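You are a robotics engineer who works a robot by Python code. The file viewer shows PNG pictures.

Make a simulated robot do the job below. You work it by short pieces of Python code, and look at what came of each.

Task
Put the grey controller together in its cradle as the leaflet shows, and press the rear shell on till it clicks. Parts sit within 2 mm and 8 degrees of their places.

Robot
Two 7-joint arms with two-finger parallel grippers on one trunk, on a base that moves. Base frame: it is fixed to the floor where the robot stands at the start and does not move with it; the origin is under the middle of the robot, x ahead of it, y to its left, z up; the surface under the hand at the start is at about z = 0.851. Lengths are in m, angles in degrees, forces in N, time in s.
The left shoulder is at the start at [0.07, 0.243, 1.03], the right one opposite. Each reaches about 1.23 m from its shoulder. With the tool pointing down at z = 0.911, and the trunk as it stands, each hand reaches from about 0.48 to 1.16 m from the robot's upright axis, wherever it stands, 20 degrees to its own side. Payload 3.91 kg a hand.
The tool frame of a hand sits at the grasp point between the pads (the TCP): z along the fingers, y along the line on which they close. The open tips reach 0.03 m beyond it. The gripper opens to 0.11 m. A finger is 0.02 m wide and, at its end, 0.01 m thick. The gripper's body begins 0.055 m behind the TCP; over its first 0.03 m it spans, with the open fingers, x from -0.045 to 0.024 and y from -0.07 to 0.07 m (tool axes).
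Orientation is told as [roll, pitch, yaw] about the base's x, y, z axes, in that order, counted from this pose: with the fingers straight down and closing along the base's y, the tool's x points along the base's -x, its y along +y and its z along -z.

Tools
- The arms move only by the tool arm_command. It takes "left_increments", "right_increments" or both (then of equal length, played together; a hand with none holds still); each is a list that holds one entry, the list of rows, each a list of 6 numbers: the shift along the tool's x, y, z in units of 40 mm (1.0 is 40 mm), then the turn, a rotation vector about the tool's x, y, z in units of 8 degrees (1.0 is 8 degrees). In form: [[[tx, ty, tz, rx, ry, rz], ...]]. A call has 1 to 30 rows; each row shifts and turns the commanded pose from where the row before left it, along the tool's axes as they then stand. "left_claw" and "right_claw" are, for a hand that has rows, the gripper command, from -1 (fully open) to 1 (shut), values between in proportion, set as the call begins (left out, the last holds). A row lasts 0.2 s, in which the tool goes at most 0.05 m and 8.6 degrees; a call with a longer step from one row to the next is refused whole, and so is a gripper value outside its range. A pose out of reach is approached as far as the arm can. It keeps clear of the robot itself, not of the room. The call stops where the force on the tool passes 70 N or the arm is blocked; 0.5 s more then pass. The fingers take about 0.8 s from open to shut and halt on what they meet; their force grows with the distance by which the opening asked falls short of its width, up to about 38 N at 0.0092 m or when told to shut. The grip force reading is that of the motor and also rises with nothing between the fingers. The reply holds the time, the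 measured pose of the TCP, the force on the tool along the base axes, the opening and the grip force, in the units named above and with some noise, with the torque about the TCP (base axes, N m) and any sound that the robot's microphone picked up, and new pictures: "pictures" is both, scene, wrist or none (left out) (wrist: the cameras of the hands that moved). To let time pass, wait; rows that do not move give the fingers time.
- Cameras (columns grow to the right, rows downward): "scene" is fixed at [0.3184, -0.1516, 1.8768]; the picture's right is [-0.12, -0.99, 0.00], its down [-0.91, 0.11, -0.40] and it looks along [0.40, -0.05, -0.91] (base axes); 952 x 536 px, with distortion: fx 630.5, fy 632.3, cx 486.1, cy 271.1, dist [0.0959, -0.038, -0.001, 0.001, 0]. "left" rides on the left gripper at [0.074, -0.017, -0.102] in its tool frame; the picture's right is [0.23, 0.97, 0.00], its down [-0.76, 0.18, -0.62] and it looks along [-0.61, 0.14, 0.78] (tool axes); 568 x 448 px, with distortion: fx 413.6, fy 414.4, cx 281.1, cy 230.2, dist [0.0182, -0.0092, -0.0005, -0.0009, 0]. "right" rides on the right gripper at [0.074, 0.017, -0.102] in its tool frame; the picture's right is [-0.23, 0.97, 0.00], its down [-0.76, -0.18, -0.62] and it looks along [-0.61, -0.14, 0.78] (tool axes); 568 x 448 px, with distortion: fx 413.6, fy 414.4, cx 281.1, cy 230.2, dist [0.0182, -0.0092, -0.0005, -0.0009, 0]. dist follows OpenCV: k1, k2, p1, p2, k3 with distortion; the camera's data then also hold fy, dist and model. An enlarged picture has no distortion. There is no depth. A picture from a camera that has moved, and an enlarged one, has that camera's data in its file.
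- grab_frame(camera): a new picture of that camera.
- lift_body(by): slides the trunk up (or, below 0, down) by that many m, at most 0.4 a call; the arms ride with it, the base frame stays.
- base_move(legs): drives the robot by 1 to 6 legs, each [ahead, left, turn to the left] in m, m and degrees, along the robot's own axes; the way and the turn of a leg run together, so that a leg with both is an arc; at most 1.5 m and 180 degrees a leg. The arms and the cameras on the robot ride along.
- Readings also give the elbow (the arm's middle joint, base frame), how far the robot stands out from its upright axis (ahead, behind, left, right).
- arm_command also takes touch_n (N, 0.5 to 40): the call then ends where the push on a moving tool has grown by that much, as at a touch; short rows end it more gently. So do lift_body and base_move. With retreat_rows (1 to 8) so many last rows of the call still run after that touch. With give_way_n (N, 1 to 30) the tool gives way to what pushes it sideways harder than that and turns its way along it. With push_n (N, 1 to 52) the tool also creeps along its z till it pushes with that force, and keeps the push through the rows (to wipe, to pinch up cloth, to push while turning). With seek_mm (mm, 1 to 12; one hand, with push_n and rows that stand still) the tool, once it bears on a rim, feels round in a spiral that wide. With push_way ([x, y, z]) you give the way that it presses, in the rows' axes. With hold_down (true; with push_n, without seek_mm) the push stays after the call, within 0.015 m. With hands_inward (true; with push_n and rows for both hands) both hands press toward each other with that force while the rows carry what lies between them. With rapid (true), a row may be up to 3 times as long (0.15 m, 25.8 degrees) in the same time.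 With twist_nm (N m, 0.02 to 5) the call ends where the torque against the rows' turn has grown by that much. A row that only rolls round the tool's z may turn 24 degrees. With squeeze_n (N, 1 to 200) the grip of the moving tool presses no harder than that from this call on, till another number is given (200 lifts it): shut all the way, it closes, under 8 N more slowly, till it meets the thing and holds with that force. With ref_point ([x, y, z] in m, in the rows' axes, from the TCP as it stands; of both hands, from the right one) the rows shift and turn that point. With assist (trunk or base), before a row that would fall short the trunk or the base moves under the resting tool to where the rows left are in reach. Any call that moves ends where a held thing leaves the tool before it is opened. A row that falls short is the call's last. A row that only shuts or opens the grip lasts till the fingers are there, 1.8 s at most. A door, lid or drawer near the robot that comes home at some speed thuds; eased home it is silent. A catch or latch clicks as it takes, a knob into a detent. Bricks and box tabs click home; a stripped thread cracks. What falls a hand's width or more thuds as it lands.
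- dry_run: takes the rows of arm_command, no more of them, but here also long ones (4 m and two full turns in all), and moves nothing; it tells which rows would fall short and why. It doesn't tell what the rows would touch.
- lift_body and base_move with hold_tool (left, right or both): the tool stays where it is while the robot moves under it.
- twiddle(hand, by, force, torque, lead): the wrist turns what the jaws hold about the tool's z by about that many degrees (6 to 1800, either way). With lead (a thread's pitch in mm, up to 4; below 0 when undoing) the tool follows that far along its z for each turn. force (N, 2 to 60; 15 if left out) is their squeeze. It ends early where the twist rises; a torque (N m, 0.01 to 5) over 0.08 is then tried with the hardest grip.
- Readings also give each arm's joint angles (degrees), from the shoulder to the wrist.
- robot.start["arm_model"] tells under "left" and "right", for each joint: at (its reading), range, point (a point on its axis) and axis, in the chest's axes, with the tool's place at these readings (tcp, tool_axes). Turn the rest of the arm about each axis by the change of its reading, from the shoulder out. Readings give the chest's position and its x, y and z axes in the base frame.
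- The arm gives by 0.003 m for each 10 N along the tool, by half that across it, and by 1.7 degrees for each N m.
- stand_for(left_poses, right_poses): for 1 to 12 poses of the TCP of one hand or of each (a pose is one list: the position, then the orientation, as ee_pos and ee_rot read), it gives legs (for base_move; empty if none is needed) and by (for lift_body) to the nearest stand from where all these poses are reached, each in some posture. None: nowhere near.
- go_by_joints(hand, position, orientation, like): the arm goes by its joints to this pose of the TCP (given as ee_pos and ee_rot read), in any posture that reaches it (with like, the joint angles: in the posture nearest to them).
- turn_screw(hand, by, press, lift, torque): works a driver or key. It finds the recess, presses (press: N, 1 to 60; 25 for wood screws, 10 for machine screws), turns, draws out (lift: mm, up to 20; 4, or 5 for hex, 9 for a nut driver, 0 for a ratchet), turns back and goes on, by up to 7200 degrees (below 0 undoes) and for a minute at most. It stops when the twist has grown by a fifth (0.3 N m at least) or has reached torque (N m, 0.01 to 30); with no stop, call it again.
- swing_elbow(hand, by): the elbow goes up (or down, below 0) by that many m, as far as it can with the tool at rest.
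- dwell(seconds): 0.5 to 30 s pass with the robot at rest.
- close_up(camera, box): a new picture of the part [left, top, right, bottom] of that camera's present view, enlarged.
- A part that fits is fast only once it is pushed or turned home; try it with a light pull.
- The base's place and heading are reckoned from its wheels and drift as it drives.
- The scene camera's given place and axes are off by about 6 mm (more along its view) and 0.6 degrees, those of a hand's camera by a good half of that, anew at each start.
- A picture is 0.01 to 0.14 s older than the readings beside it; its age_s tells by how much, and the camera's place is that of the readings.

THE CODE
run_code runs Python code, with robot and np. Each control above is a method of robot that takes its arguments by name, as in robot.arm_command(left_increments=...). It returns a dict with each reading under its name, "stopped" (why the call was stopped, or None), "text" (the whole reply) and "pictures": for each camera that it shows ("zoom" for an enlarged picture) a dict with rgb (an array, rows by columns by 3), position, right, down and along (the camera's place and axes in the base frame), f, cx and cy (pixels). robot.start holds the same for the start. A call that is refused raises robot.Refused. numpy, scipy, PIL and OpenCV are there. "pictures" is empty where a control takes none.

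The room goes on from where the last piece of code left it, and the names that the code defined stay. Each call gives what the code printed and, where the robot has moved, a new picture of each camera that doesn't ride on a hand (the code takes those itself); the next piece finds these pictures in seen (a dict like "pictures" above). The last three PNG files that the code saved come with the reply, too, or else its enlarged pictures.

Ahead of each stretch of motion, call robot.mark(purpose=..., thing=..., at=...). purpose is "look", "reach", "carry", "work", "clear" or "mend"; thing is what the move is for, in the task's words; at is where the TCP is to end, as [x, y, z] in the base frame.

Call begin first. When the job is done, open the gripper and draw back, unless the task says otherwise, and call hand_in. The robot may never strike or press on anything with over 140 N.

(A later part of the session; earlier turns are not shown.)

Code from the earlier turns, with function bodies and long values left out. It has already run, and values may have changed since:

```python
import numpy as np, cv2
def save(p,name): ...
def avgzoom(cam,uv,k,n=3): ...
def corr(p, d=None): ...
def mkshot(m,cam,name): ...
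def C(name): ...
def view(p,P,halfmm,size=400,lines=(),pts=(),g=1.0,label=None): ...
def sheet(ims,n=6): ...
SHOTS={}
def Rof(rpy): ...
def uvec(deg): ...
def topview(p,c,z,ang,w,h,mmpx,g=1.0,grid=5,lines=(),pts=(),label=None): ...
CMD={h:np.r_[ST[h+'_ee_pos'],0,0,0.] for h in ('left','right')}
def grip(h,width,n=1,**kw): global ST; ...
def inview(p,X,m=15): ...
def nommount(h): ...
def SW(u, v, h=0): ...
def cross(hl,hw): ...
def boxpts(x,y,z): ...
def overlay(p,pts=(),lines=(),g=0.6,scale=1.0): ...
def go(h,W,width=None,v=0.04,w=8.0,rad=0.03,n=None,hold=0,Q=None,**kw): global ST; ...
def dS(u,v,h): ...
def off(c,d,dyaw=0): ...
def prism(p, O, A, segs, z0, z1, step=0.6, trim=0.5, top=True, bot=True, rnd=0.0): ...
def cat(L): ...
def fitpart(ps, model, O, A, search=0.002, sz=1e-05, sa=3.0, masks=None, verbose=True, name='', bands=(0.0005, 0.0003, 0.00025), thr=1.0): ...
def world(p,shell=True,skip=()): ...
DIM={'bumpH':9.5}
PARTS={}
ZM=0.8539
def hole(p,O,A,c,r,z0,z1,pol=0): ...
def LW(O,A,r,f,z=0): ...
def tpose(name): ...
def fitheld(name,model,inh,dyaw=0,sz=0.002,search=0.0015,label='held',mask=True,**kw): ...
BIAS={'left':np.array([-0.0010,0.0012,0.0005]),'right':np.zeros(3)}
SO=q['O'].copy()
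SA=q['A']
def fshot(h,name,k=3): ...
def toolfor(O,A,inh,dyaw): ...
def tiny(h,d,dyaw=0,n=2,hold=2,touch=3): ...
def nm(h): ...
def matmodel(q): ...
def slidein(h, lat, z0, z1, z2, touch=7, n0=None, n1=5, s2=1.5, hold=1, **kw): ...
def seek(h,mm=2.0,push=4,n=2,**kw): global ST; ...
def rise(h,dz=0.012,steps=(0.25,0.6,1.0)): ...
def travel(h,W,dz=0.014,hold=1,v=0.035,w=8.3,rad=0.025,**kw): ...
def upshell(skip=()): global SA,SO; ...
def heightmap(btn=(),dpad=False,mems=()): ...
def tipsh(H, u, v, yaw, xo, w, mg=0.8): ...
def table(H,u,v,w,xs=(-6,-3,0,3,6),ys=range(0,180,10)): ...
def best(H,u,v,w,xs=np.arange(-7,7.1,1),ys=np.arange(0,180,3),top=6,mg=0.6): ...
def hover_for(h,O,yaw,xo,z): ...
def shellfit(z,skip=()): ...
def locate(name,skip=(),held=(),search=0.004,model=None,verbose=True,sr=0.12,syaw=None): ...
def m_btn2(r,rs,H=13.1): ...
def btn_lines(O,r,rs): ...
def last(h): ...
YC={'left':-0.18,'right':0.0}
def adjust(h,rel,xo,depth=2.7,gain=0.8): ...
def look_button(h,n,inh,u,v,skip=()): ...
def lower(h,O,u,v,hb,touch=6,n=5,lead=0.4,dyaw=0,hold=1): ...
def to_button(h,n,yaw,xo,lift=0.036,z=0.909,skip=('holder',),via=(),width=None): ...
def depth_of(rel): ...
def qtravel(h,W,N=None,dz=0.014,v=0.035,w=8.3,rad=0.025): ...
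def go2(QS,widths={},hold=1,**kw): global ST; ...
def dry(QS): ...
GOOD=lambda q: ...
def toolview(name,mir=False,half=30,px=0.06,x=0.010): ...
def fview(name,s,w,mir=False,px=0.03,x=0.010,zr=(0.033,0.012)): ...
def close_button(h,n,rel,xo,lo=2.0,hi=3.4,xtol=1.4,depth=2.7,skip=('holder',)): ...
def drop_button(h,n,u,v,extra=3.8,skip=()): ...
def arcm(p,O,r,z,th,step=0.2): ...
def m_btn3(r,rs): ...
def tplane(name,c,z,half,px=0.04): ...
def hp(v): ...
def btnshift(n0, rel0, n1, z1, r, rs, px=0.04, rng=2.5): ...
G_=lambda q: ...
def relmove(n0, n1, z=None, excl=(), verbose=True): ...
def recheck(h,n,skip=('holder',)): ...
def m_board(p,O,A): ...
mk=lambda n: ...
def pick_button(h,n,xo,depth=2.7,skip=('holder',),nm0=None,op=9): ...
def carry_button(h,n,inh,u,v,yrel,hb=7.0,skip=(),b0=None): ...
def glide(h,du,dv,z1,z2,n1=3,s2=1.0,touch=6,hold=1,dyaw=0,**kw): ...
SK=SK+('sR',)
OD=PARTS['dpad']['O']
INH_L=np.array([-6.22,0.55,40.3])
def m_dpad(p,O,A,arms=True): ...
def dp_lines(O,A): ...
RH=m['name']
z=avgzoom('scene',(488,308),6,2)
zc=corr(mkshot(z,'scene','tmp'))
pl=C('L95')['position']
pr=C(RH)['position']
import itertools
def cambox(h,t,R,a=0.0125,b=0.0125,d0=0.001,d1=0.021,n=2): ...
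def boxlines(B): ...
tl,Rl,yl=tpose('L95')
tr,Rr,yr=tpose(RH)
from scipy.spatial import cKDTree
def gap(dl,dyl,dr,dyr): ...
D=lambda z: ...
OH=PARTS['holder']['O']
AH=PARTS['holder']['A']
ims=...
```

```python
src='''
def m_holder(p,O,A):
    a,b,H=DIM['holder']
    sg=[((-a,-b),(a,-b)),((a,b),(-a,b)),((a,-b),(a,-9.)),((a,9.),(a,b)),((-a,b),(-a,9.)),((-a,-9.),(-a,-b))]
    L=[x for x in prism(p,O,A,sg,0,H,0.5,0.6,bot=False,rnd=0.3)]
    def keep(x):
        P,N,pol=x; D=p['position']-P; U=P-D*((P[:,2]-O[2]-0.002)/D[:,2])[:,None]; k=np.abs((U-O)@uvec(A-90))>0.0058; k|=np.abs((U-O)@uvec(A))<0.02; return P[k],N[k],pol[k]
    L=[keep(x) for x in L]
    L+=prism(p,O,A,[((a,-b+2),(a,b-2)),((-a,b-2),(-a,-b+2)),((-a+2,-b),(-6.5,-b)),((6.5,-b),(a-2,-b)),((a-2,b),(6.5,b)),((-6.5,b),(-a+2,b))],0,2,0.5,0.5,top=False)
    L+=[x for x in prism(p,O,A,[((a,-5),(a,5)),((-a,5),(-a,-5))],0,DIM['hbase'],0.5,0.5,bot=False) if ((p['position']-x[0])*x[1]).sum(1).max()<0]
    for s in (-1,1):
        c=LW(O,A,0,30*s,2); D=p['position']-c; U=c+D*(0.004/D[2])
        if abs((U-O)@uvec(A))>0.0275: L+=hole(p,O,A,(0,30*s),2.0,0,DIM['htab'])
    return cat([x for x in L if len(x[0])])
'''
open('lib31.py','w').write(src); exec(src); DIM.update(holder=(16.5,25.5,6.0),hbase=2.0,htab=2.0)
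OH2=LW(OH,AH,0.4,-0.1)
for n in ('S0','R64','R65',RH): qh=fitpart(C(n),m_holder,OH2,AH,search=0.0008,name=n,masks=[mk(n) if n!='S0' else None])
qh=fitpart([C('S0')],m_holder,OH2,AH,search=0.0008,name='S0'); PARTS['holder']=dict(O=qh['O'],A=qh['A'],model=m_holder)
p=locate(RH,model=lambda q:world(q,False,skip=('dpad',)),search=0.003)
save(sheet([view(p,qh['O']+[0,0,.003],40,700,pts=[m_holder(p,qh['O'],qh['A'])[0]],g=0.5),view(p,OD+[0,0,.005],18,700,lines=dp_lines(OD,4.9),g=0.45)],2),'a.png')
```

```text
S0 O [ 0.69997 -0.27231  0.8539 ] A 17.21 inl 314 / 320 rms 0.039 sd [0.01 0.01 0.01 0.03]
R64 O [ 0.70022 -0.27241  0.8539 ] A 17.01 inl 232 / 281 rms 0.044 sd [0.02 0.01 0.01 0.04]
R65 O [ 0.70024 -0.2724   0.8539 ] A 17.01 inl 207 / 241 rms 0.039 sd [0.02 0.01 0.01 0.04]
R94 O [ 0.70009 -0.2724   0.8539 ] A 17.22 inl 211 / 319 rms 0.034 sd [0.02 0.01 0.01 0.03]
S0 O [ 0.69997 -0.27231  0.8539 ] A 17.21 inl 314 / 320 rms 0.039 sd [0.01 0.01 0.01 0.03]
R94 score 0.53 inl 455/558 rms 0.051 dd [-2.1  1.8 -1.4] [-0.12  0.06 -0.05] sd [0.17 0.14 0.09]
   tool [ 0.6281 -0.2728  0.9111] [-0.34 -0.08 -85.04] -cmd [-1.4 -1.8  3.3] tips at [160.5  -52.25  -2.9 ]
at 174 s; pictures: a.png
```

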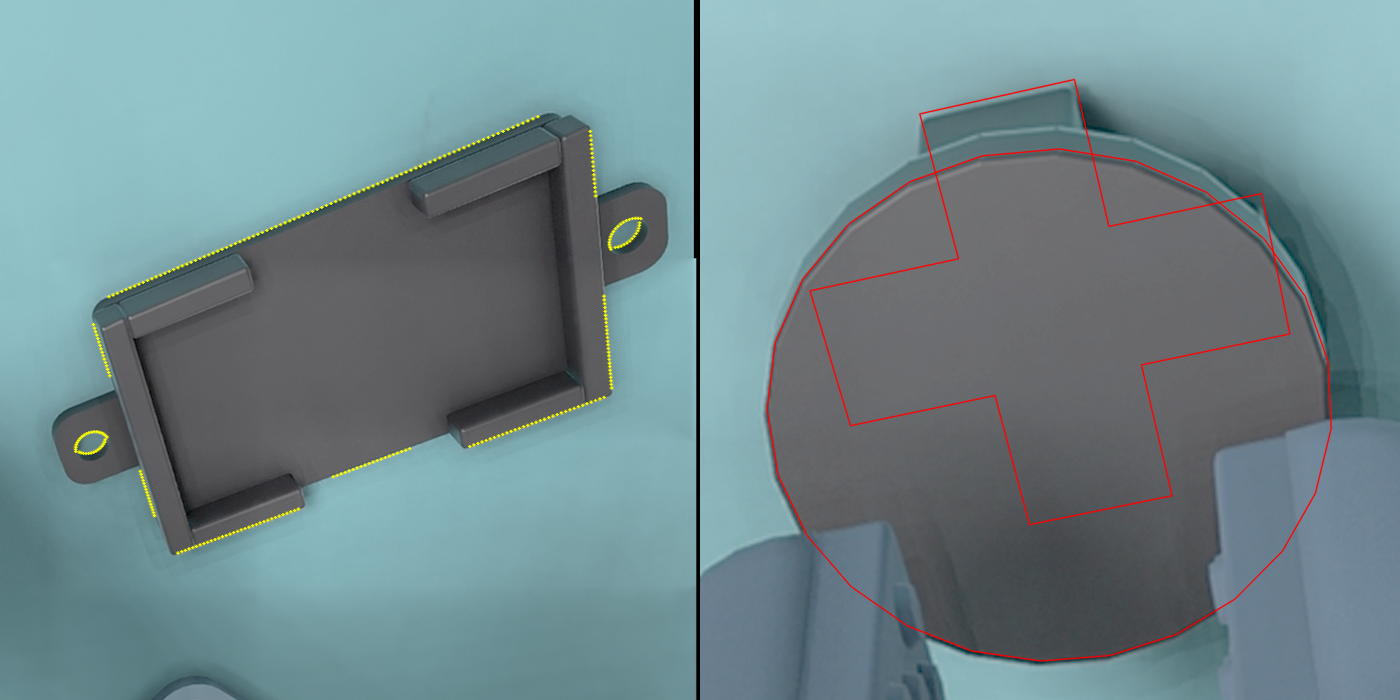

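```python
src='''
def m_dpad(p,O,A,arms=True):
    H=DIM['dpadH']; V=[(14*np.cos(a),14*np.sin(a)) for a in np.radians(np.arange(0,361,15))]; sg=list(zip(V[:-1],V[1:]))
    L=[x for x in prism(p,O,A,sg,H-DIM['dpadT'],H,0.4,0.3,bot=False) if ((p['position']-x[0])*x[1]).sum(1).max()<0]
    L+=prism(p,O,A,sg,H-DIM['dpadT'],H,0.4,0.3,top=False)
    if arms:
        c=cross(12,4); M=prism(p,O,A,list(zip(c[:-1],c[1:])),DIM['dpadB'],5,0.25,0.7,top=False)
        for P,N,pol in M:
            D=p['position']-P; k=np.ones(len(P),bool)
            for z in (H-DIM['dpadT'],H): U=P+D*((O[2]+z/1000-P[:,2])/D[:,2])[:,None]; k&=np.linalg.norm((U-O)[:,:2],axis=1)>0.0143
            if k.any(): L.append((P[k],N[k],pol[k]))
    return cat(L)
'''
open('lib32.py','w').write(src); exec(src)
for H_ in (12.5,12.8,13.1):
  for T_ in (2.0,2.4,2.8):
    DIM.update(dpadH=H_,dpadT=T_,dpadB=1.5); q=fitpart([C('S0'),C(RH),C('R0')],lambda p,O,A:m_dpad(p,O,A,False),OD,4.9,search=0.0006,sa=1,masks=[None,mk(RH),None],name='%.1f %.1f'%(H_,T_))
```

```text
12.5 2.0 O [ 0.62637 -0.26746  0.8539 ] A 4.91 inl 382 / 570 rms 0.069 sd [0.01 0.01 0.01 0.47]
12.5 2.4 O [ 0.62638 -0.26749  0.85391] A 5.07 inl 301 / 570 rms 0.06 sd [0.01 0.01 0.01 0.48]
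12.5 2.8 O [ 0.62635 -0.26751  0.85391] A 4.91 inl 370 / 570 rms 0.06 sd [0.01 0.01 0.01 0.44]
12.8 2.0 O [ 0.62627 -0.26751  0.8539 ] A 4.86 inl 363 / 569 rms 0.045 sd [0.01 0.01 0.01 0.4 ]
12.8 2.4 O [ 0.62628 -0.26749  0.8539 ] A 5.01 inl 374 / 569 rms 0.05 sd [0.01 0.01 0.01 0.4 ]
12.8 2.8 O [ 0.62627 -0.26751  0.8539 ] A 4.91 inl 399 / 569 rms 0.046 sd [0.01 0.01 0.01 0.38]
13.1 2.0 O [ 0.62618 -0.26748  0.85389] A 4.98 inl 235 / 568 rms 0.055 sd [0.01 0.02 0.01 0.5 ]
13.1 2.4 O [ 0.62618 -0.26745  0.85389] A 5.06 inl 319 / 568 rms 0.061 sd [0.01 0.01 0.01 0.45]
13.1 2.8 O [ 0.62619 -0.26747  0.85389] A 5.03 inl 293 / 568 rms 0.056 sd [0.01 0.01 0.01 0.46]
at 174 s; pictures: none, as the robot has not moved
```

```python
DIM.update(dpadH=12.85,dpadT=2.7,dpadB=1.5)
q=fitpart([C(RH)],m_dpad,[0.62627,-0.2675,ZM],4.9,search=0.0006,sa=1,masks=[mk(RH)],name='dpad'); PARTS['dpad']=dict(O=q['O'],A=4.9,model=m_dpad)
t,R,yaw=tpose(RH); tg=toolfor(q['O'],yaw,(3.0,YC['right'],40.2),0)[:3]; d=tg-t; d[:2]*=0.7; print(d*1e3)
robot.mark(purpose='reach',thing='D-pad',at=[float(x) for x in tg])
c=CMD['right'].copy()
go('right',None,Q=[off(c,d*np.array([a,a,b])) for a,b in ((.1,.04),(.4,.15),(.8,.35),(1,.62),(1,.87),(1,1))],hold=1,width=0.036,touch_n=4)
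ALL=lambda q:world(q,False)
m=fshot('right',nm('right')); p=locate(m['name'],model=lambda q:world(q,False,skip=('dpad',)),search=0.005); n_open=m['name']
qd=fitheld(n_open,m_dpad,tpose(n_open)[1].T@(PARTS['dpad']['O']-tpose(n_open)[0])*1e3,dyaw=4.9-tpose(n_open)[2],sz=1e-5,sa=1.5)
save(view(p,OD+[0,0,.005],28,800,lines=dp_lines(qd['O'],qd['A']),g=0.45),'a.png')
```

```text
dpad O [ 0.62621 -0.26739  0.8539 ] A 4.97 inl 151 / 184 rms 0.062 sd [0.02 0.02 0.01 0.24]
[ -1.02314234   1.68296212 -17.03049022]
7 rows
right t 175.5 pos [ 0.6261 -0.268   0.893 ] rot [ -0.3   0.  -84.9] | -cmd [-2.4  1.3  2.2] [-0.3  0.   0.2] F [-0.9, 1.2, -0.1] M [0.03, 0.0, 0.0] w 0.0359 grip 0.1 q [-43.0, 130.6, 39.7, 124.6, -71.5, 65.8, -36.9]
   ["right joints allow a turn about the tool's z of: [220.0, -140.0]"]
R96 score 0.77 inl 203/315 rms 0.024 dd [-1.2  1.6 -0.4] [-0.02 -0.01 -0.06] sd [0.25 0.27 0.22]
   tool [ 0.6251 -0.2701  0.8933] [-0.29 0.06 -84.92] -cmd [-3.3 -0.9  2.5] tips at [157.23 -54.58 -20.77]
held O [ 0.62571 -0.26765  0.8539 ] A 5.06 inl 201 / 250 rms 0.053 sd [0.02 0.01 0.01 0.21]
   in hand [ 2.39  0.99 39.36] 89.98  shell [154.97 -53.34 -30.33] -7.3
at 176 s; pictures: scene, a.png
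```

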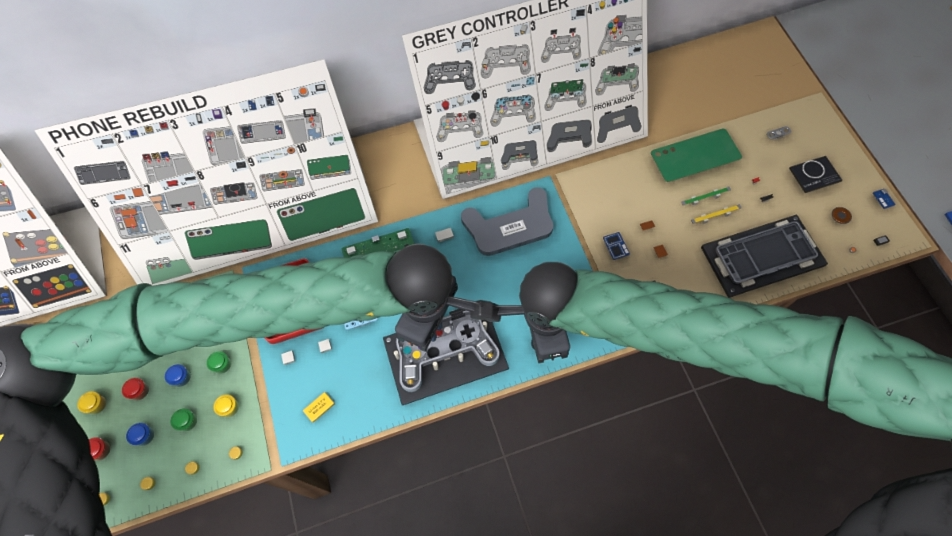

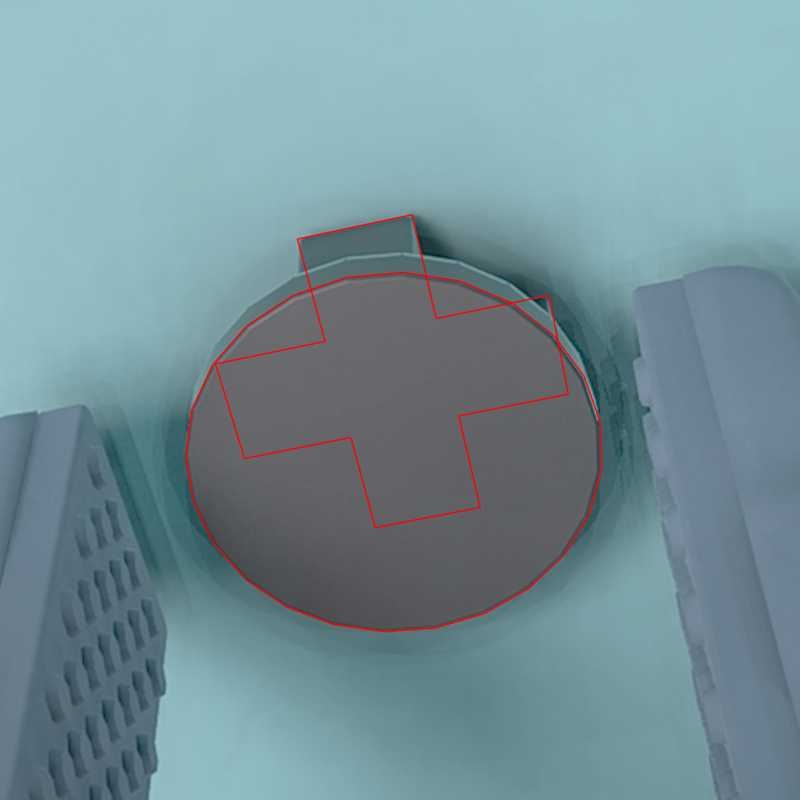

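```python
p=locate('R96',model=ALL,search=0.004)
robot.mark(purpose='carry',thing='white button to its hole',at=[0.6505,-0.0942,0.921])
INH=INH_L; O,yaw,im=look_button('left','white1',INH,-14,12,SK)
lower('left',O,-14.2,12.35,1.5)
O,yaw,im=look_button('left','white1',INH,-14,12,SK); save(im,'a.png')
tl,Rl,yl=tpose(last('left')); tr,Rr,yr=tpose('R96'); print(gap(D(0),0,D(0),0),gap(D(5),0,D(0),0))
```

```text
R96 score 0.72 inl 418/560 rms 0.050 dd [-1.1  0.9 -0.5] [-0.2  -0.15 -0.05] sd [0.11 0.11 0.09]
   tool [ 0.6256 -0.2698  0.8932] [-0.17 -0.13 -84.91] -cmd [-2.9 -0.6  2.4] tips at [157.12 -54.02 -20.85]
L97 score 0.71 inl 770/871 rms 0.052 dd [ 0.9 -0.7 -0. ] [ 0.09  0.05 -0.1 ] sd [0.1  0.13 0.04]
   tool [ 0.6519 -0.0936  0.9362] [0.08 -0.04 59.03] -cmd [ 3.   0.9 -1.4] tips at [-9.49  9.48 22.13]
   part at [-14.4   13.35  11.64] yaw-SA 46.67
6 rows
left t 176.9 pos [ 0.6498 -0.0953  0.9239] rot [-0.2 -0.1 59.1] | -cmd [ 1.9 -0.3 -3.5] [-0.2 -0.1 -0.3] F [-0.3, 0.5, 0.0] M [-0.01, 0.0, -0.01] w 0.0092 grip 29.7 q [98.0, 21.3, -89.2, 108.8, -82.4, 91.1, -33.3]
   ["left joints allow a turn about the tool's z of: [130.0, -210.0]"]
L98 score 0.68 inl 694/805 rms 0.050 dd [ 1.1 -0.4 -1.4] [ 0.04  0.1  -0.02] sd [0.1  0.14 0.04]
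   tool [ 0.6496 -0.0952  0.9247] [0.09 -0.16 59.02] -cmd [ 1.6 -0.2 -2.7] tips at [-8.47  6.9  10.63]
   part at [-13.4   10.78   0.15] yaw-SA 46.66
6.4 2.5
at 177 s; pictures: scene, a.png
```

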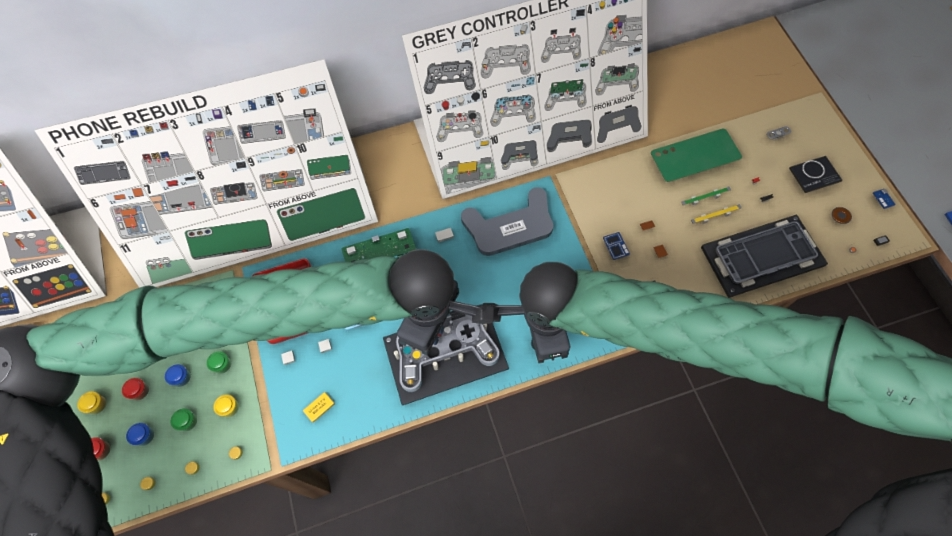

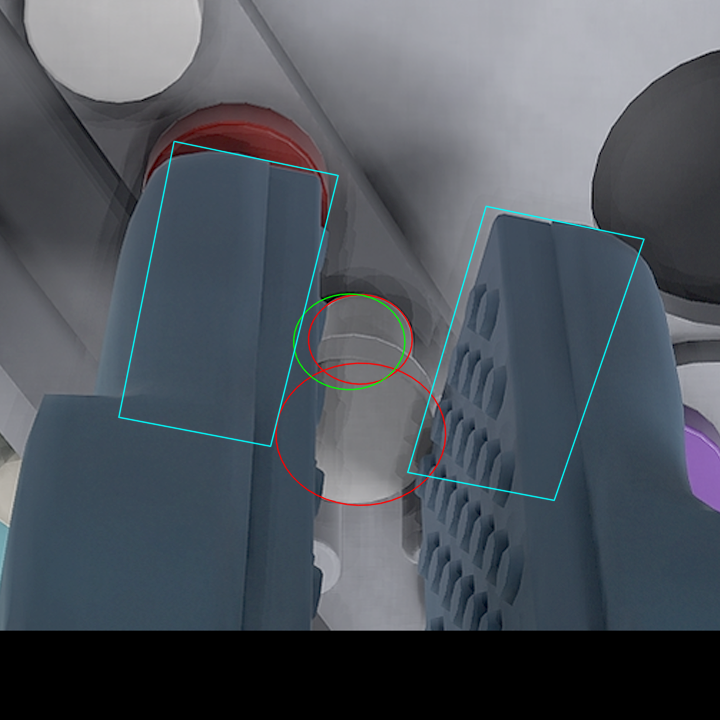

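```python
d=dS(-0.42,0.75,0)*1e3
slidein('left',d,0.2,0.9,2.2,touch=6,n0=1,n1=3,s2=0.8)
O,yaw,im=look_button('left','white1',INH,-14,12,SK); save(im,'a.png')
```

```text
8 rows
left t 178.7 pos [ 0.6503 -0.0924  0.9224] rot [-0.3 -0.1 59.1] | -cmd [ 1.7  2.  -1.7] [-0.3 -0.1 -0.3] F [2.0, -1.4, 3.9] M [-0.05, -0.07, -0.02] w 0.0092 grip 30.1 q [97.8, 21.6, -89.2, 109.0, -82.7, 90.9, -33.3]
   ["left joints allow a turn about the tool's z of: [130.0, -210.0]"]
L99 score 0.72 inl 687/795 rms 0.049 dd [ 1.1 -0.8 -0.9] [ 0.06  0.09 -0.15] sd [0.1  0.14 0.04]
   tool [ 0.6501 -0.0937  0.923 ] [-0.13 -0.15 58.88] -cmd [ 1.5  0.7 -1.1] tips at [-9.73  7.81  9.01]
   part at [-14.62  11.73  -1.48] yaw-SA 46.52
at 179 s; pictures: scene, a.png
```

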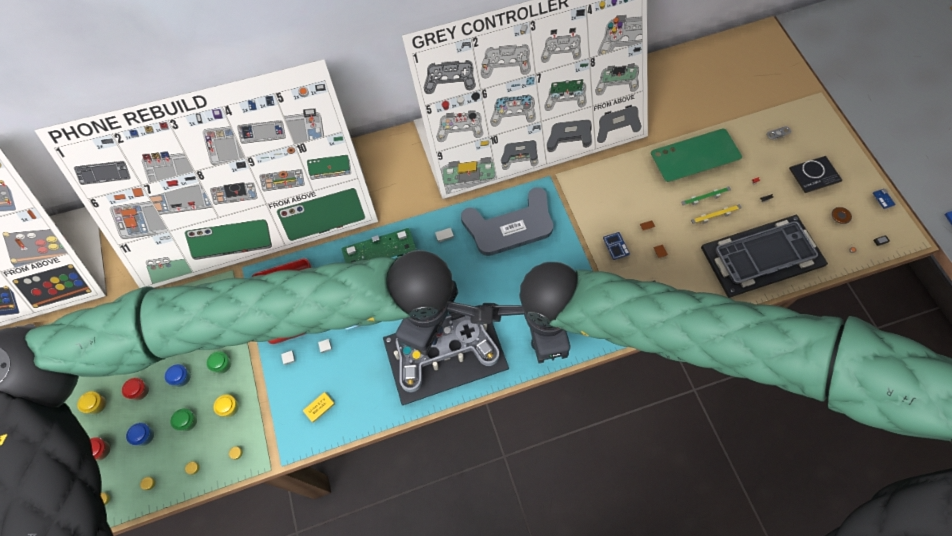

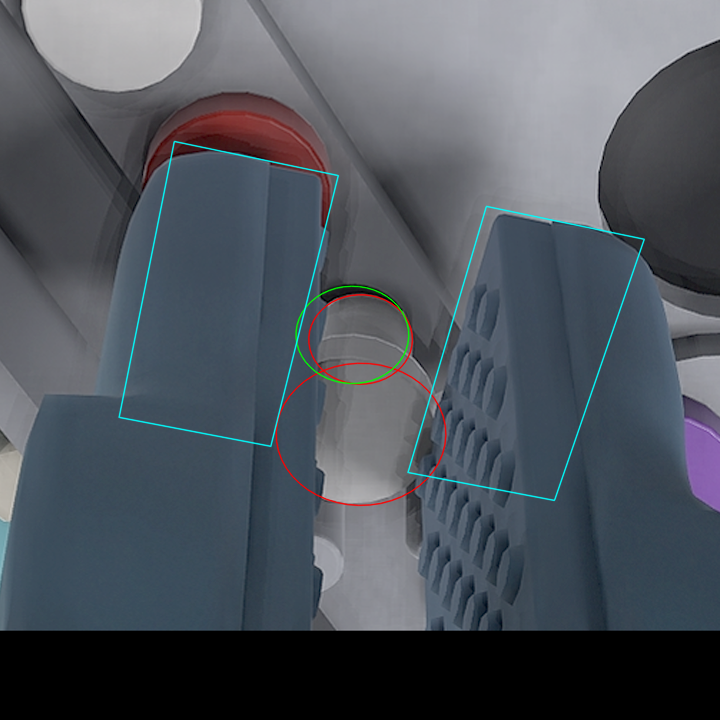

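```python
glide('left',0.55,0.35,0.2,0.6,n1=2,s2=0.6,touch=5)
O,yaw,im=look_button('left','white1',INH,-14,12,SK); save(im,'a.png')
```

```text
4 rows
left t 179.7 pos [ 0.6506 -0.0935  0.9198] rot [ 0.   0.  59.1] | -cmd [ 1.6  1.4 -3.5] [ 0.   0.  -0.3] F [-0.3, -0.8, 0.6] M [0.01, 0.01, -0.01] w 0.0092 grip 29.3 q [97.7, 21.5, -89.3, 108.9, -82.6, 90.9, -33.4]
   ["left joints allow a turn about the tool's z of: [130.0, -210.0]"]
L100 score 0.65 inl 687/790 rms 0.049 dd [ 1.5 -0.4 -2.2] [ 0.1   0.06 -0.16] sd [0.1  0.14 0.04]
   tool [ 0.6504 -0.0941  0.9208] [0.10 -0.12 58.91] -cmd [ 1.4  0.7 -2.5] tips at [-9.35  7.98  6.79]
   part at [-14.27  11.86  -3.69] yaw-SA 46.55
at 180 s; pictures: scene, a.png
```

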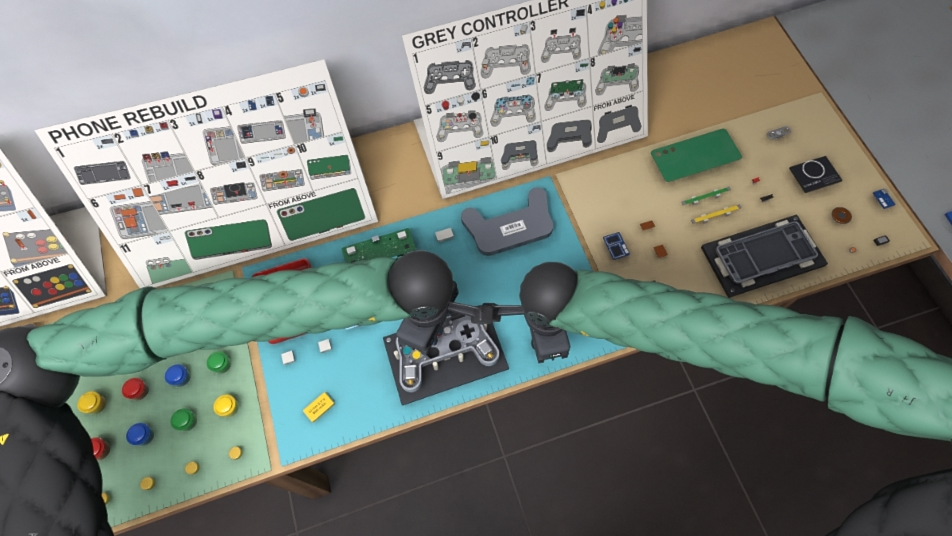

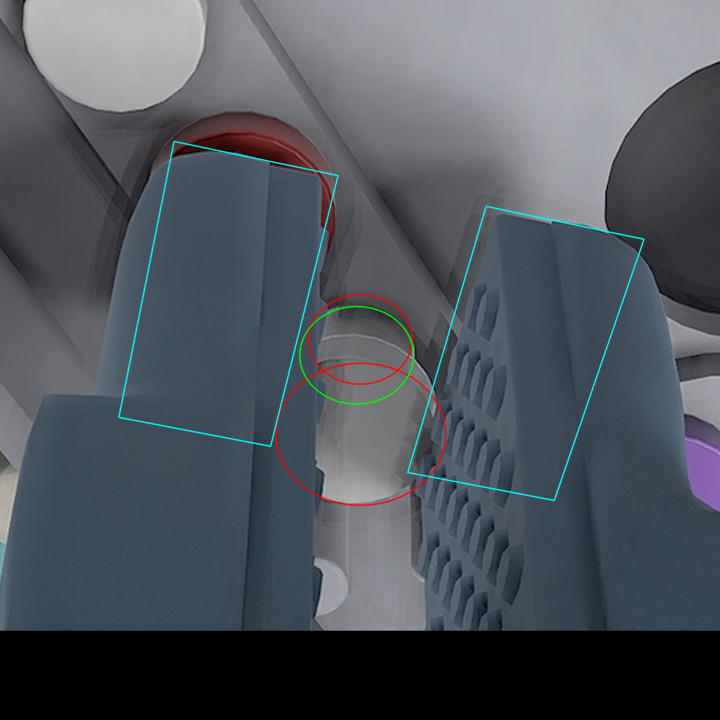

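```python
im=drop_button('left','white1',-14,12,extra=3.6,skip=SK+('sL',)); SK=SK+('sL',); save(im,'a.png')
OS=PARTS['strip']['O']; AS=PARTS['strip']['A']; print(OS,AS)
c=[]
for n in SHOTS:
    if n in('tmp','tmp2','Sraw','Sx','Sy'): continue
    p=C(n)
    if inview(p,OS,60):
        d=p['position']-OS; c.append(n); print(n,np.round(np.degrees(np.arctan2(np.hypot(*d[:2]),d[2]))),np.round(np.degrees(np.arctan2(d[1],d[0]))),np.linalg.norm(d).round(2),end=' | ')
```

```text
left t 180.8 pos [ 0.6505 -0.0938  0.9202] rot [ 0.  -0.1 59.1] | -cmd [ 1.5  1.1 -3.1] [ 0.  -0.1 -0.3] F [0.2, 0.1, 1.0] M [0.03, 0.03, 0.01] w 0.0122 grip 0.0 q [97.8, 21.4, -89.3, 108.9, -82.7, 91.0, -33.3]
   ["left joints allow a turn about the tool's z of: [130.0, -210.0]"]
L101 score 0.58 inl 673/774 rms 0.050 dd [ 2.4 -0.6 -0.7] [ 0.11  0.04 -0.27] sd [0.1  0.15 0.04]
   tool [ 0.6492 -0.0938  0.9212] [0.07 -0.28 58.84] -cmd [ 0.2  1.  -2.1] tips at [-9.92  6.93  7.15]
white1 O [ 0.65379 -0.08915  0.88772] A 0.0 inl 40 / 46 rms 0.036 sd [0.14 0.53 0.85 0.01]
top at [-13.39  12.3    3.49]
[0.69865717 0.02996643 0.86188087] 12.557228957714893
S0 22.0 -155.0 1.11 | L0 22.0 165.0 0.38 | L1 38.0 -178.0 0.33 | L1f 38.0 -178.0 0.33 | L18 42.0 -89.0 0.24 | L37 39.0 -114.0 0.19 | L38 43.0 -113.0 0.18 | L39 42.0 -113.0 0.18 | L40 42.0 -113.0 0.18 | L47 12.0 177.0 0.14 | L48 12.0 176.0 0.13 | L49 12.0 180.0 0.13 | L50 12.0 -179.0 0.13 | Sb 22.0 -155.0 1.11 |
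at 181 s; pictures: scene, a.png
```

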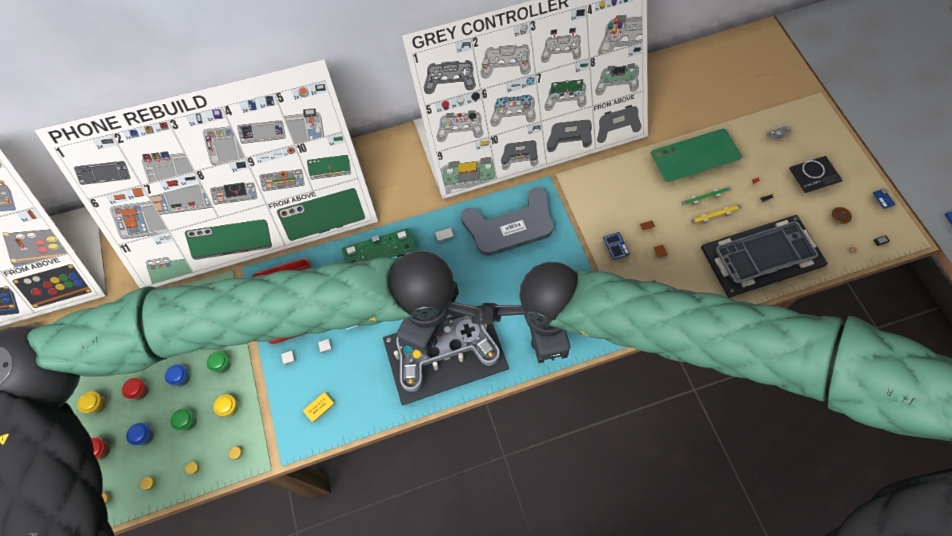

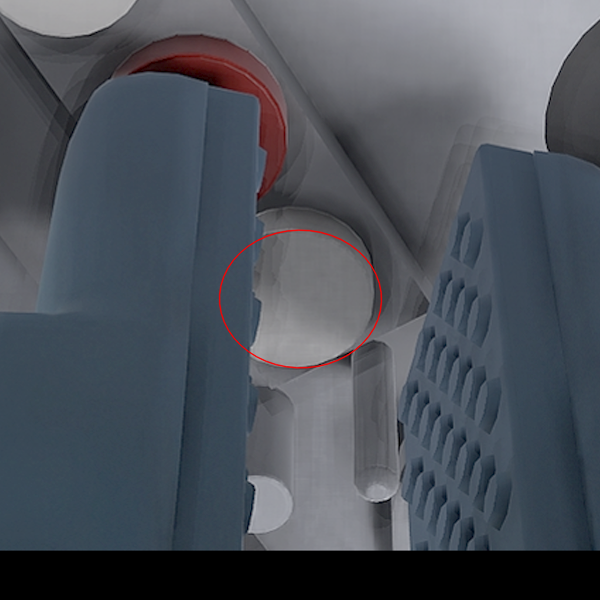

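```python
BIAS['left']=np.array([0.0015,0.001,-0.0028])
c=CMD['left']; T=hover_for('left',OS,AS+90,0.0,0.912)
robot.mark(purpose='reach',thing='blue strip',at=[float(T[0]),float(T[1]),0.892])
a=c.copy(); a[2]+=0.04; a[:2]+=(T-c)[:2]*0.15; a[5]+=(T-c)[5]*0.1; b=T.copy(); b[2]=0.948; b[:2]-=(T-c)[:2]*0.06
travel('left',[a,b,T],dz=0.016)
m=fshot('left',nm('left')); LH=m['name']; p=locate(LH,model=ALL,search=0.006)
save(overlay(p,pts=[m['E']],scale=0.8),'b.png')
z=upshell(SK); save(topview(z,SW(0,-10),SO[2]+0.003,SA,190,120,0.2,g=0.7,grid=0),'c.png')
ims=[topview(C(n),OS,OS[2]+0.002,AS,70,30,0.05,g=0.8,grid=5,label=n) for n in (LH,'L37')]
save(np.vstack(ims),'a.png')
```

```text
13 rows
left t 183.8 pos [0.7011 0.0293 0.913 ] rot [-2.000e-01  1.000e-01  1.024e+02] | -cmd [ 3.9  0.3 -1.8] [-0.2  0.1 -0.2] F [-0.3, 0.1, 1.1] M [0.03, 0.02, 0.02] w 0.0122 grip 0.0 q [99.5, 33.2, -92.5, 109.8, -82.2, 89.5, -1.1]
   ["left joints allow a turn about the tool's z of: [170.0, -170.0]"]
L102 score 0.39 inl 207/258 rms 0.058 dd [2.8 1.5 1.6] [-0.01  0.04 -0.04] sd [0.24 0.15 0.08]
   tool [0.6992 0.0281 0.9146] [-0.14 0.24 102.34] -cmd [ 2.  -0.8 -0.2] tips at [-118.13   81.79    0.55]
shell O [ 0.64541 -0.10514  0.88423] A 12.56 inl 1731 / 1843 rms 0.039 sd [0.01 0.01 0.01 0.01]
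shell moved [0.43 0.69 0.  ] 0.2
at 184 s; pictures: scene, b.png, c.png, a.png
```

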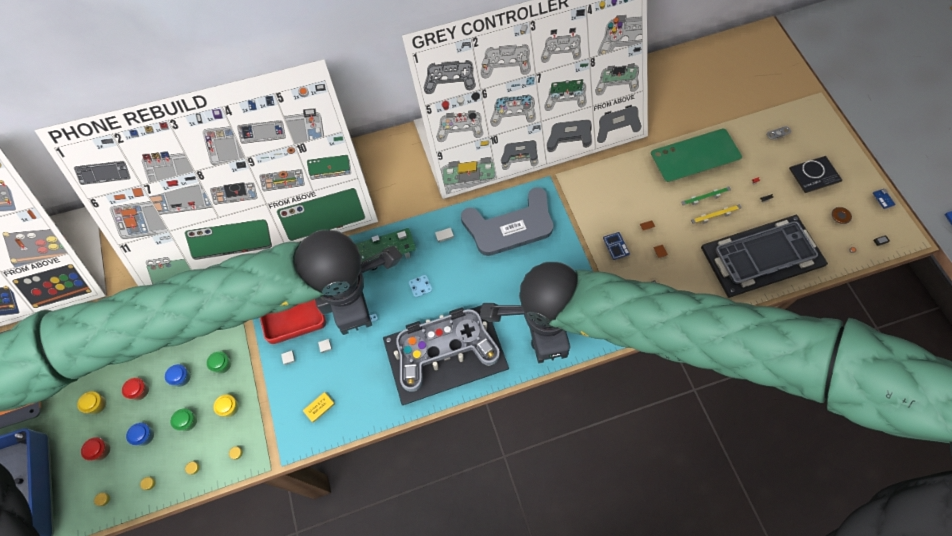

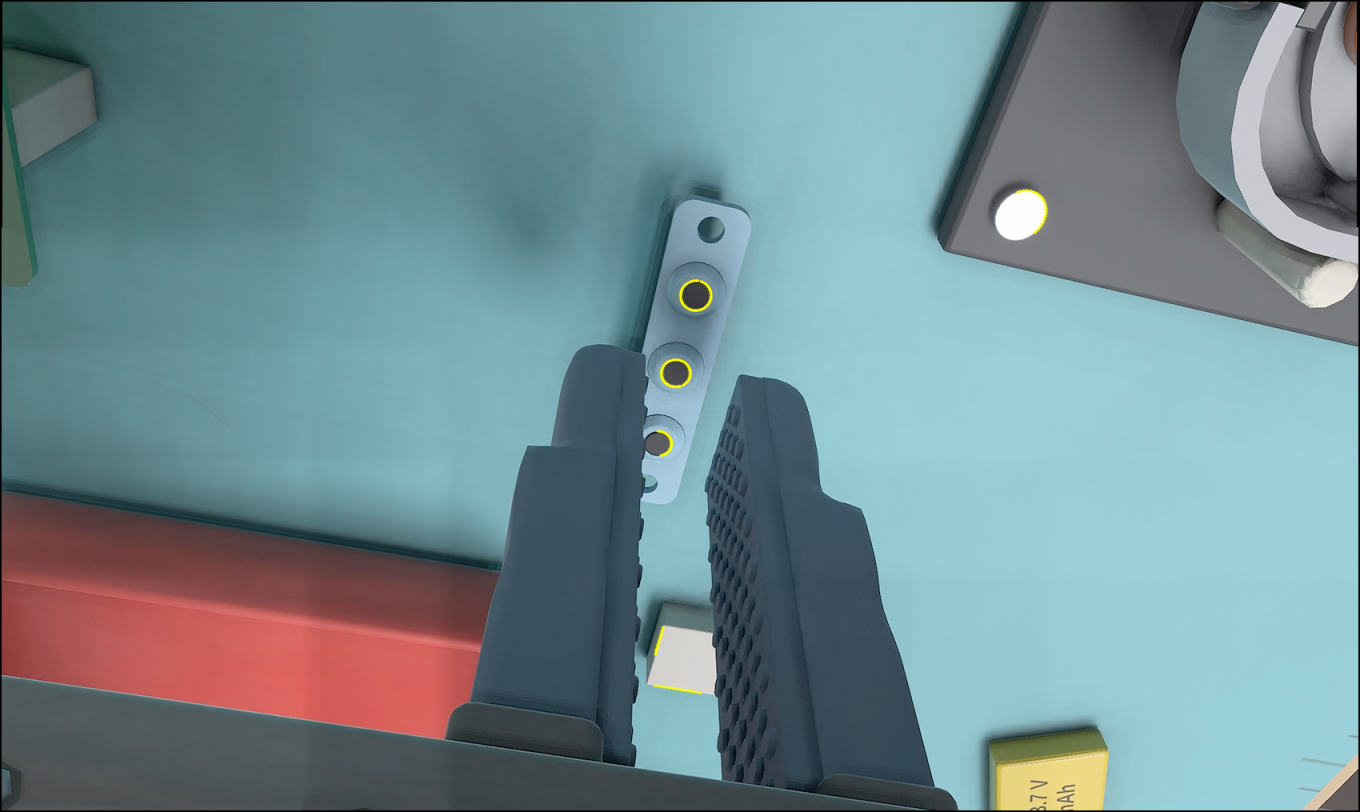

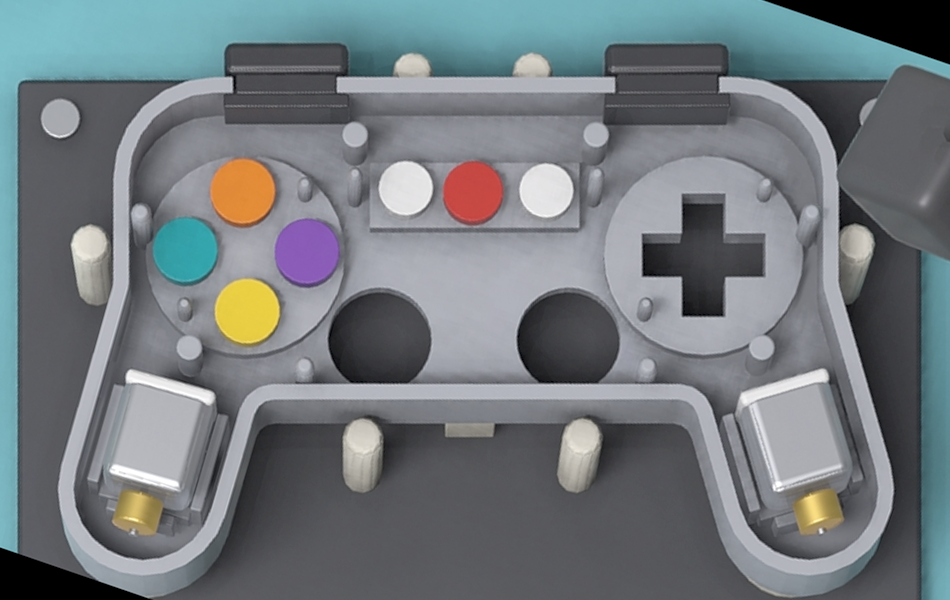

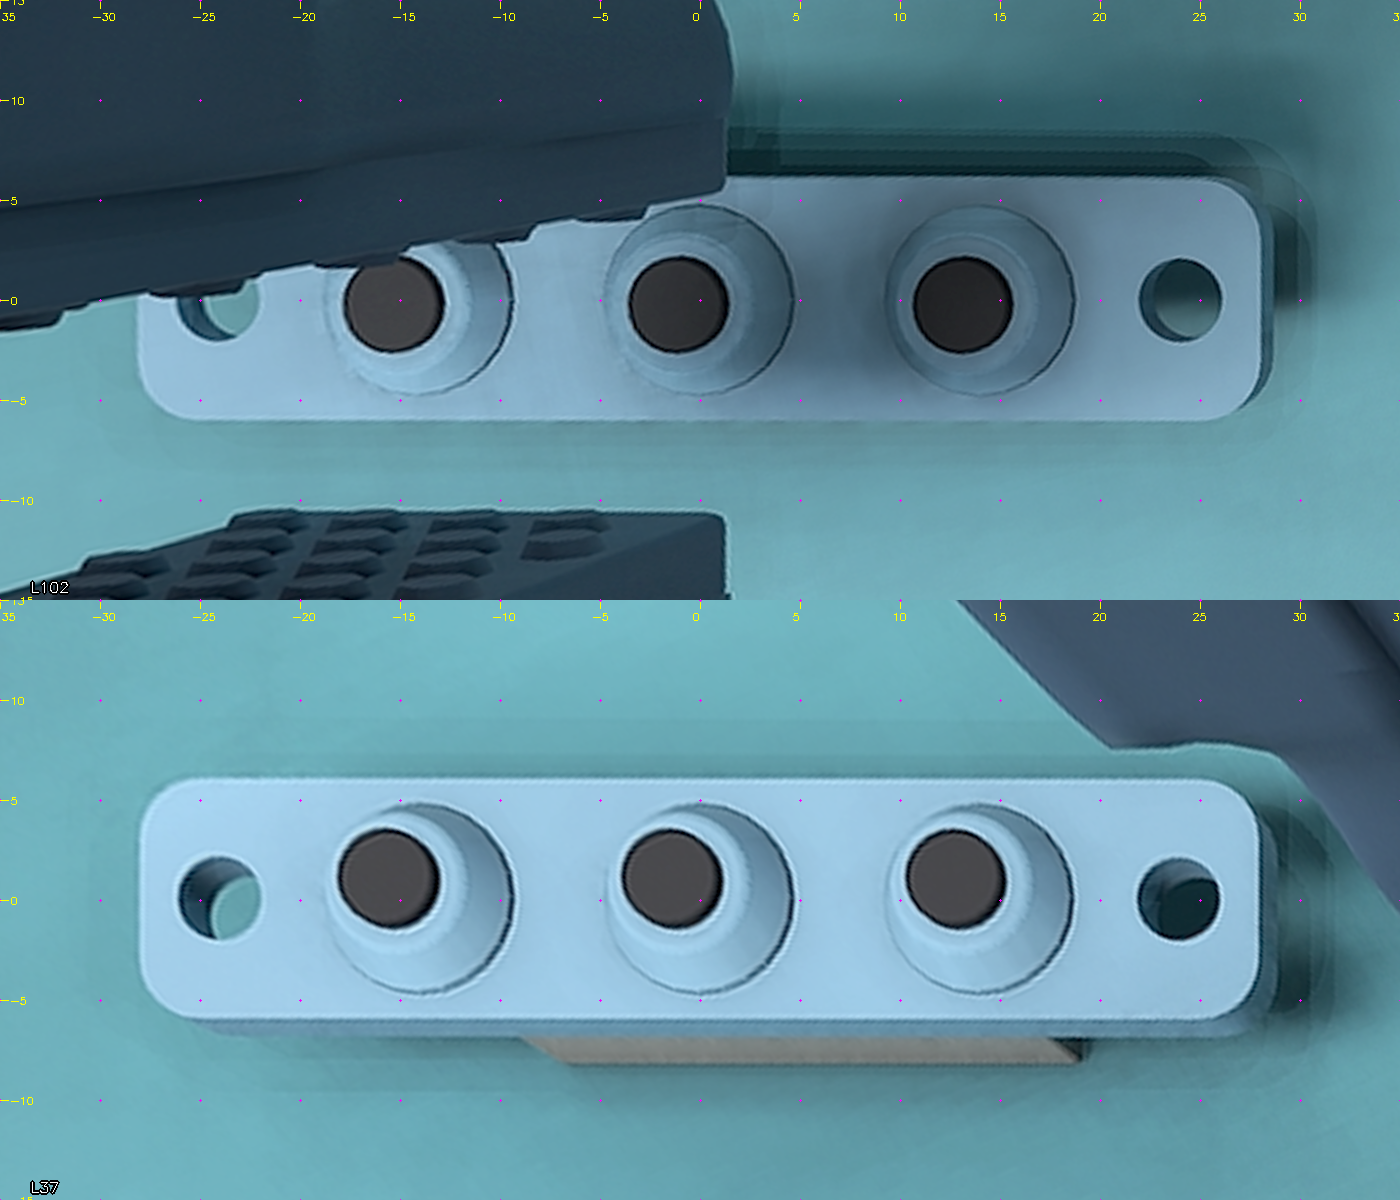

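```python
robot.mark(purpose='reach',thing='D-pad',at=[0.6262,-0.270,0.894])
def dcheck(h,model,name,z=None):
    m=fshot(h,nm(h)); p=locate(m['name'],model=ALL,search=0.004); t,R,yaw=tpose(m['name']); q=PARTS[name]
    return fitheld(m['name'],model,R.T@(q['O']-t)*1e3,dyaw=q['A']-yaw,sz=1e-5,sa=1.5,label=name)
qd=dcheck('right',m_dpad,'dpad'); t,R,yaw=tpose(last('right'))
d=R@(qd['inh']-np.array([2.8,YC['right'],40.2]))*np.array([0.5,0.5,0.7]); print(d)
tiny('right',d,n=1,hold=1); qd=dcheck('right',m_dpad,'dpad'); n_open=last('right')
```

```text
R103 score 0.72 inl 427/559 rms 0.049 dd [-1.1  0.9 -0.5] [-0.22 -0.14 -0.06] sd [0.12 0.11 0.09]
   tool [ 0.6255 -0.2697  0.8932] [-0.17 -0.12 -84.92] -cmd [-3.  -0.4  2.5] tips at [156.36 -55.29 -20.79]
dpad O [ 0.62622 -0.26739  0.8539 ] A 4.88 inl 191 / 250 rms 0.041 sd [0.02 0.01 0.01 0.2 ]
   in hand [ 2.33  1.01 39.34] 89.8  shell [154.2  -54.01 -30.33] -7.68
[ 0.6265585  -0.18097959  0.60243344]
2 rows
right t 184.4 pos [ 0.626  -0.268   0.8931] rot [ -0.3   0.  -84.9] | -cmd [-3.1  1.4  1.7] [-0.3  0.   0.2] F [-0.5, -0.3, 0.4] M [-0.02, -0.03, 0.02] w 0.0359 grip 0.0 q [-42.7, 130.4, 39.8, 124.6, -71.2, 66.1, -37.2]
   ["right joints allow a turn about the tool's z of: [220.0, -140.0]"]
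R104 score 0.73 inl 424/560 rms 0.049 dd [-1.1  0.8 -0.5] [-0.22 -0.15 -0.05] sd [0.12 0.11 0.09]
   tool [ 0.6255 -0.2699  0.8932] [-0.17 -0.12 -84.93] -cmd [-3.6 -0.4  1.8] tips at [156.5  -55.35 -20.82]
dpad O [ 0.62622 -0.26739  0.8539 ] A 4.89 inl 191 / 250 rms 0.042 sd [0.02 0.01 0.01 0.2 ]
   in hand [ 2.47  1.05 39.3 ] 89.82  shell [154.2  -54.01 -30.33] -7.67
at 184 s; pictures: scene, 1552_zoom.png, 1553_zoom.png, 1554_zoom.png
```

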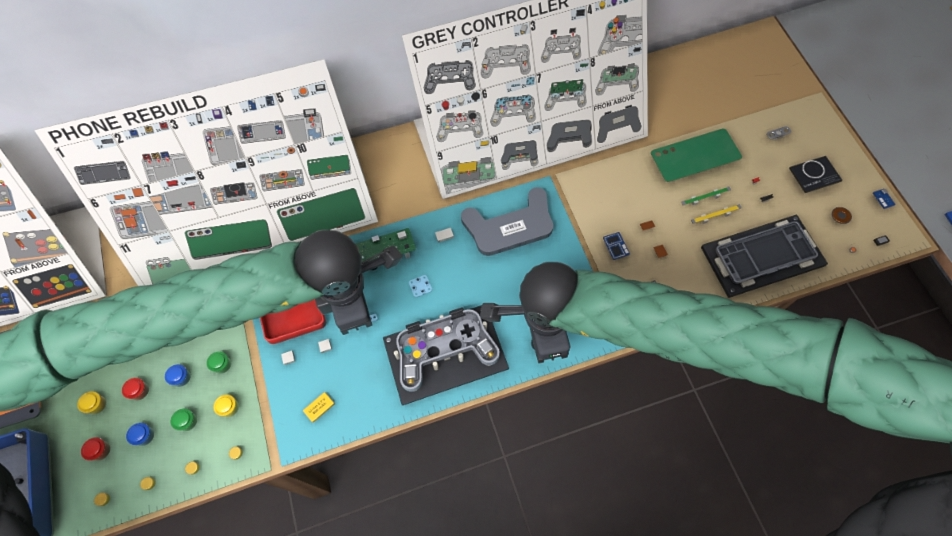

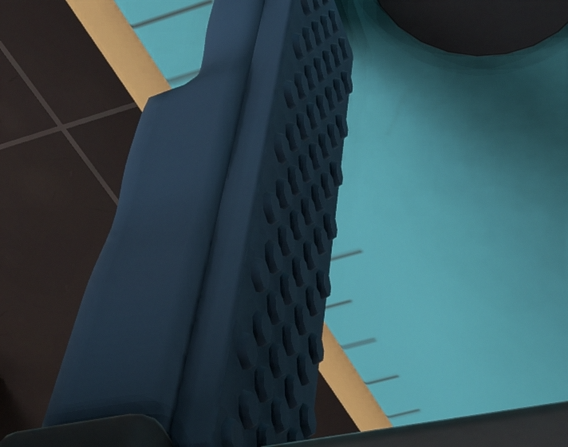

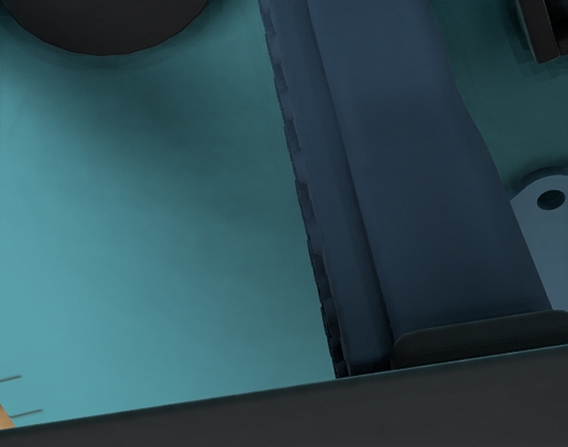

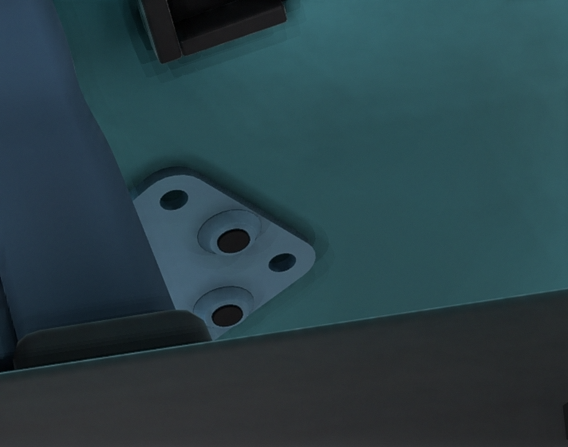

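```python
tiny('right',d*np.array([1.2,0.5,1.1]),n=1,hold=1); qd=dcheck('right',m_dpad,'dpad'); n_open=last('right'); io=qd['inh']
if 39.2<io[2]<41.0 and abs(io[1]-YC['right'])<1.3:
    grip('right',0.0,squeeze_n=30)
    m=fshot('right',nm('right')); p=relmove(n_open,m['name'],excl=[boxpts((-.014,.02),(-.016,.016),(.026,.042))]); t,R,yaw=tpose(m['name'])
    qd=fitheld(m['name'],m_dpad,R.T@(PARTS['dpad']['O']-t)*1e3,dyaw=4.9-yaw,sz=1e-5,sa=3,search=0.002)
save(view(C(last('right')),OD+[0,0,.005],24,800,lines=dp_lines(qd['O'],qd['A']),g=0.45),'a.png')
```

```text
2 rows
right t 185.0 pos [ 0.6274 -0.2696  0.8928] rot [ -0.3   0.  -84.9] | -cmd [-2.5 -0.1  0.8] [-0.3  0.   0.2] F [0.2, -0.4, 0.5] M [-0.01, -0.03, 0.0] w 0.0359 grip 0.1 q [-42.7, 130.5, 39.8, 124.4, -71.1, 66.1, -37.3]
   ["right joints allow a turn about the tool's z of: [220.0, -140.0]"]
R105 score 0.73 inl 433/538 rms 0.050 dd [-0.8  1.1 -1.3] [-0.12 -0.2  -0.07] sd [0.12 0.11 0.09]
   tool [ 0.6267 -0.2697  0.8935] [-0.18 -0.14 -84.92] -cmd [-3.1 -0.2  1.5] tips at [156.64 -54.13 -20.54]
dpad O [ 0.62622 -0.26739  0.8539 ] A 4.83 inl 204 / 250 rms 0.044 sd [0.02 0.01 0.01 0.2 ]
   in hand [ 2.46 -0.17 39.59] 89.75  shell [154.2  -54.01 -30.33] -7.73
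right t 186.1 pos [ 0.6275 -0.2699  0.8932] rot [  0.    0.2 -84.9] | -cmd [-2.4 -0.4  1.2] [0.  0.2 0.2] F [0.3, 0.7, -0.2] M [0.03, 0.0, -0.01] w 0.0263 grip 30.6 q [-42.6, 130.3, 39.8, 124.5, -71.3, 65.9, -37.2]
   ["right joints allow a turn about the tool's z of: [220.0, -140.0]"]
relmove 31 / 36 shift [ 0.03 -0.22  0.42] rot [ 1.800e-01 -5.000e-02 -8.492e+01]
held O [ 0.62684 -0.26788  0.8539 ] A 4.13 inl 169 / 197 rms 0.038 sd [0.02 0.01 0.01 0.22]
   in hand [ 2.08  0.14 40.01] 89.06  shell [154.81 -53.51 -30.33] -8.43
at 186 s; pictures: scene, a.png
```

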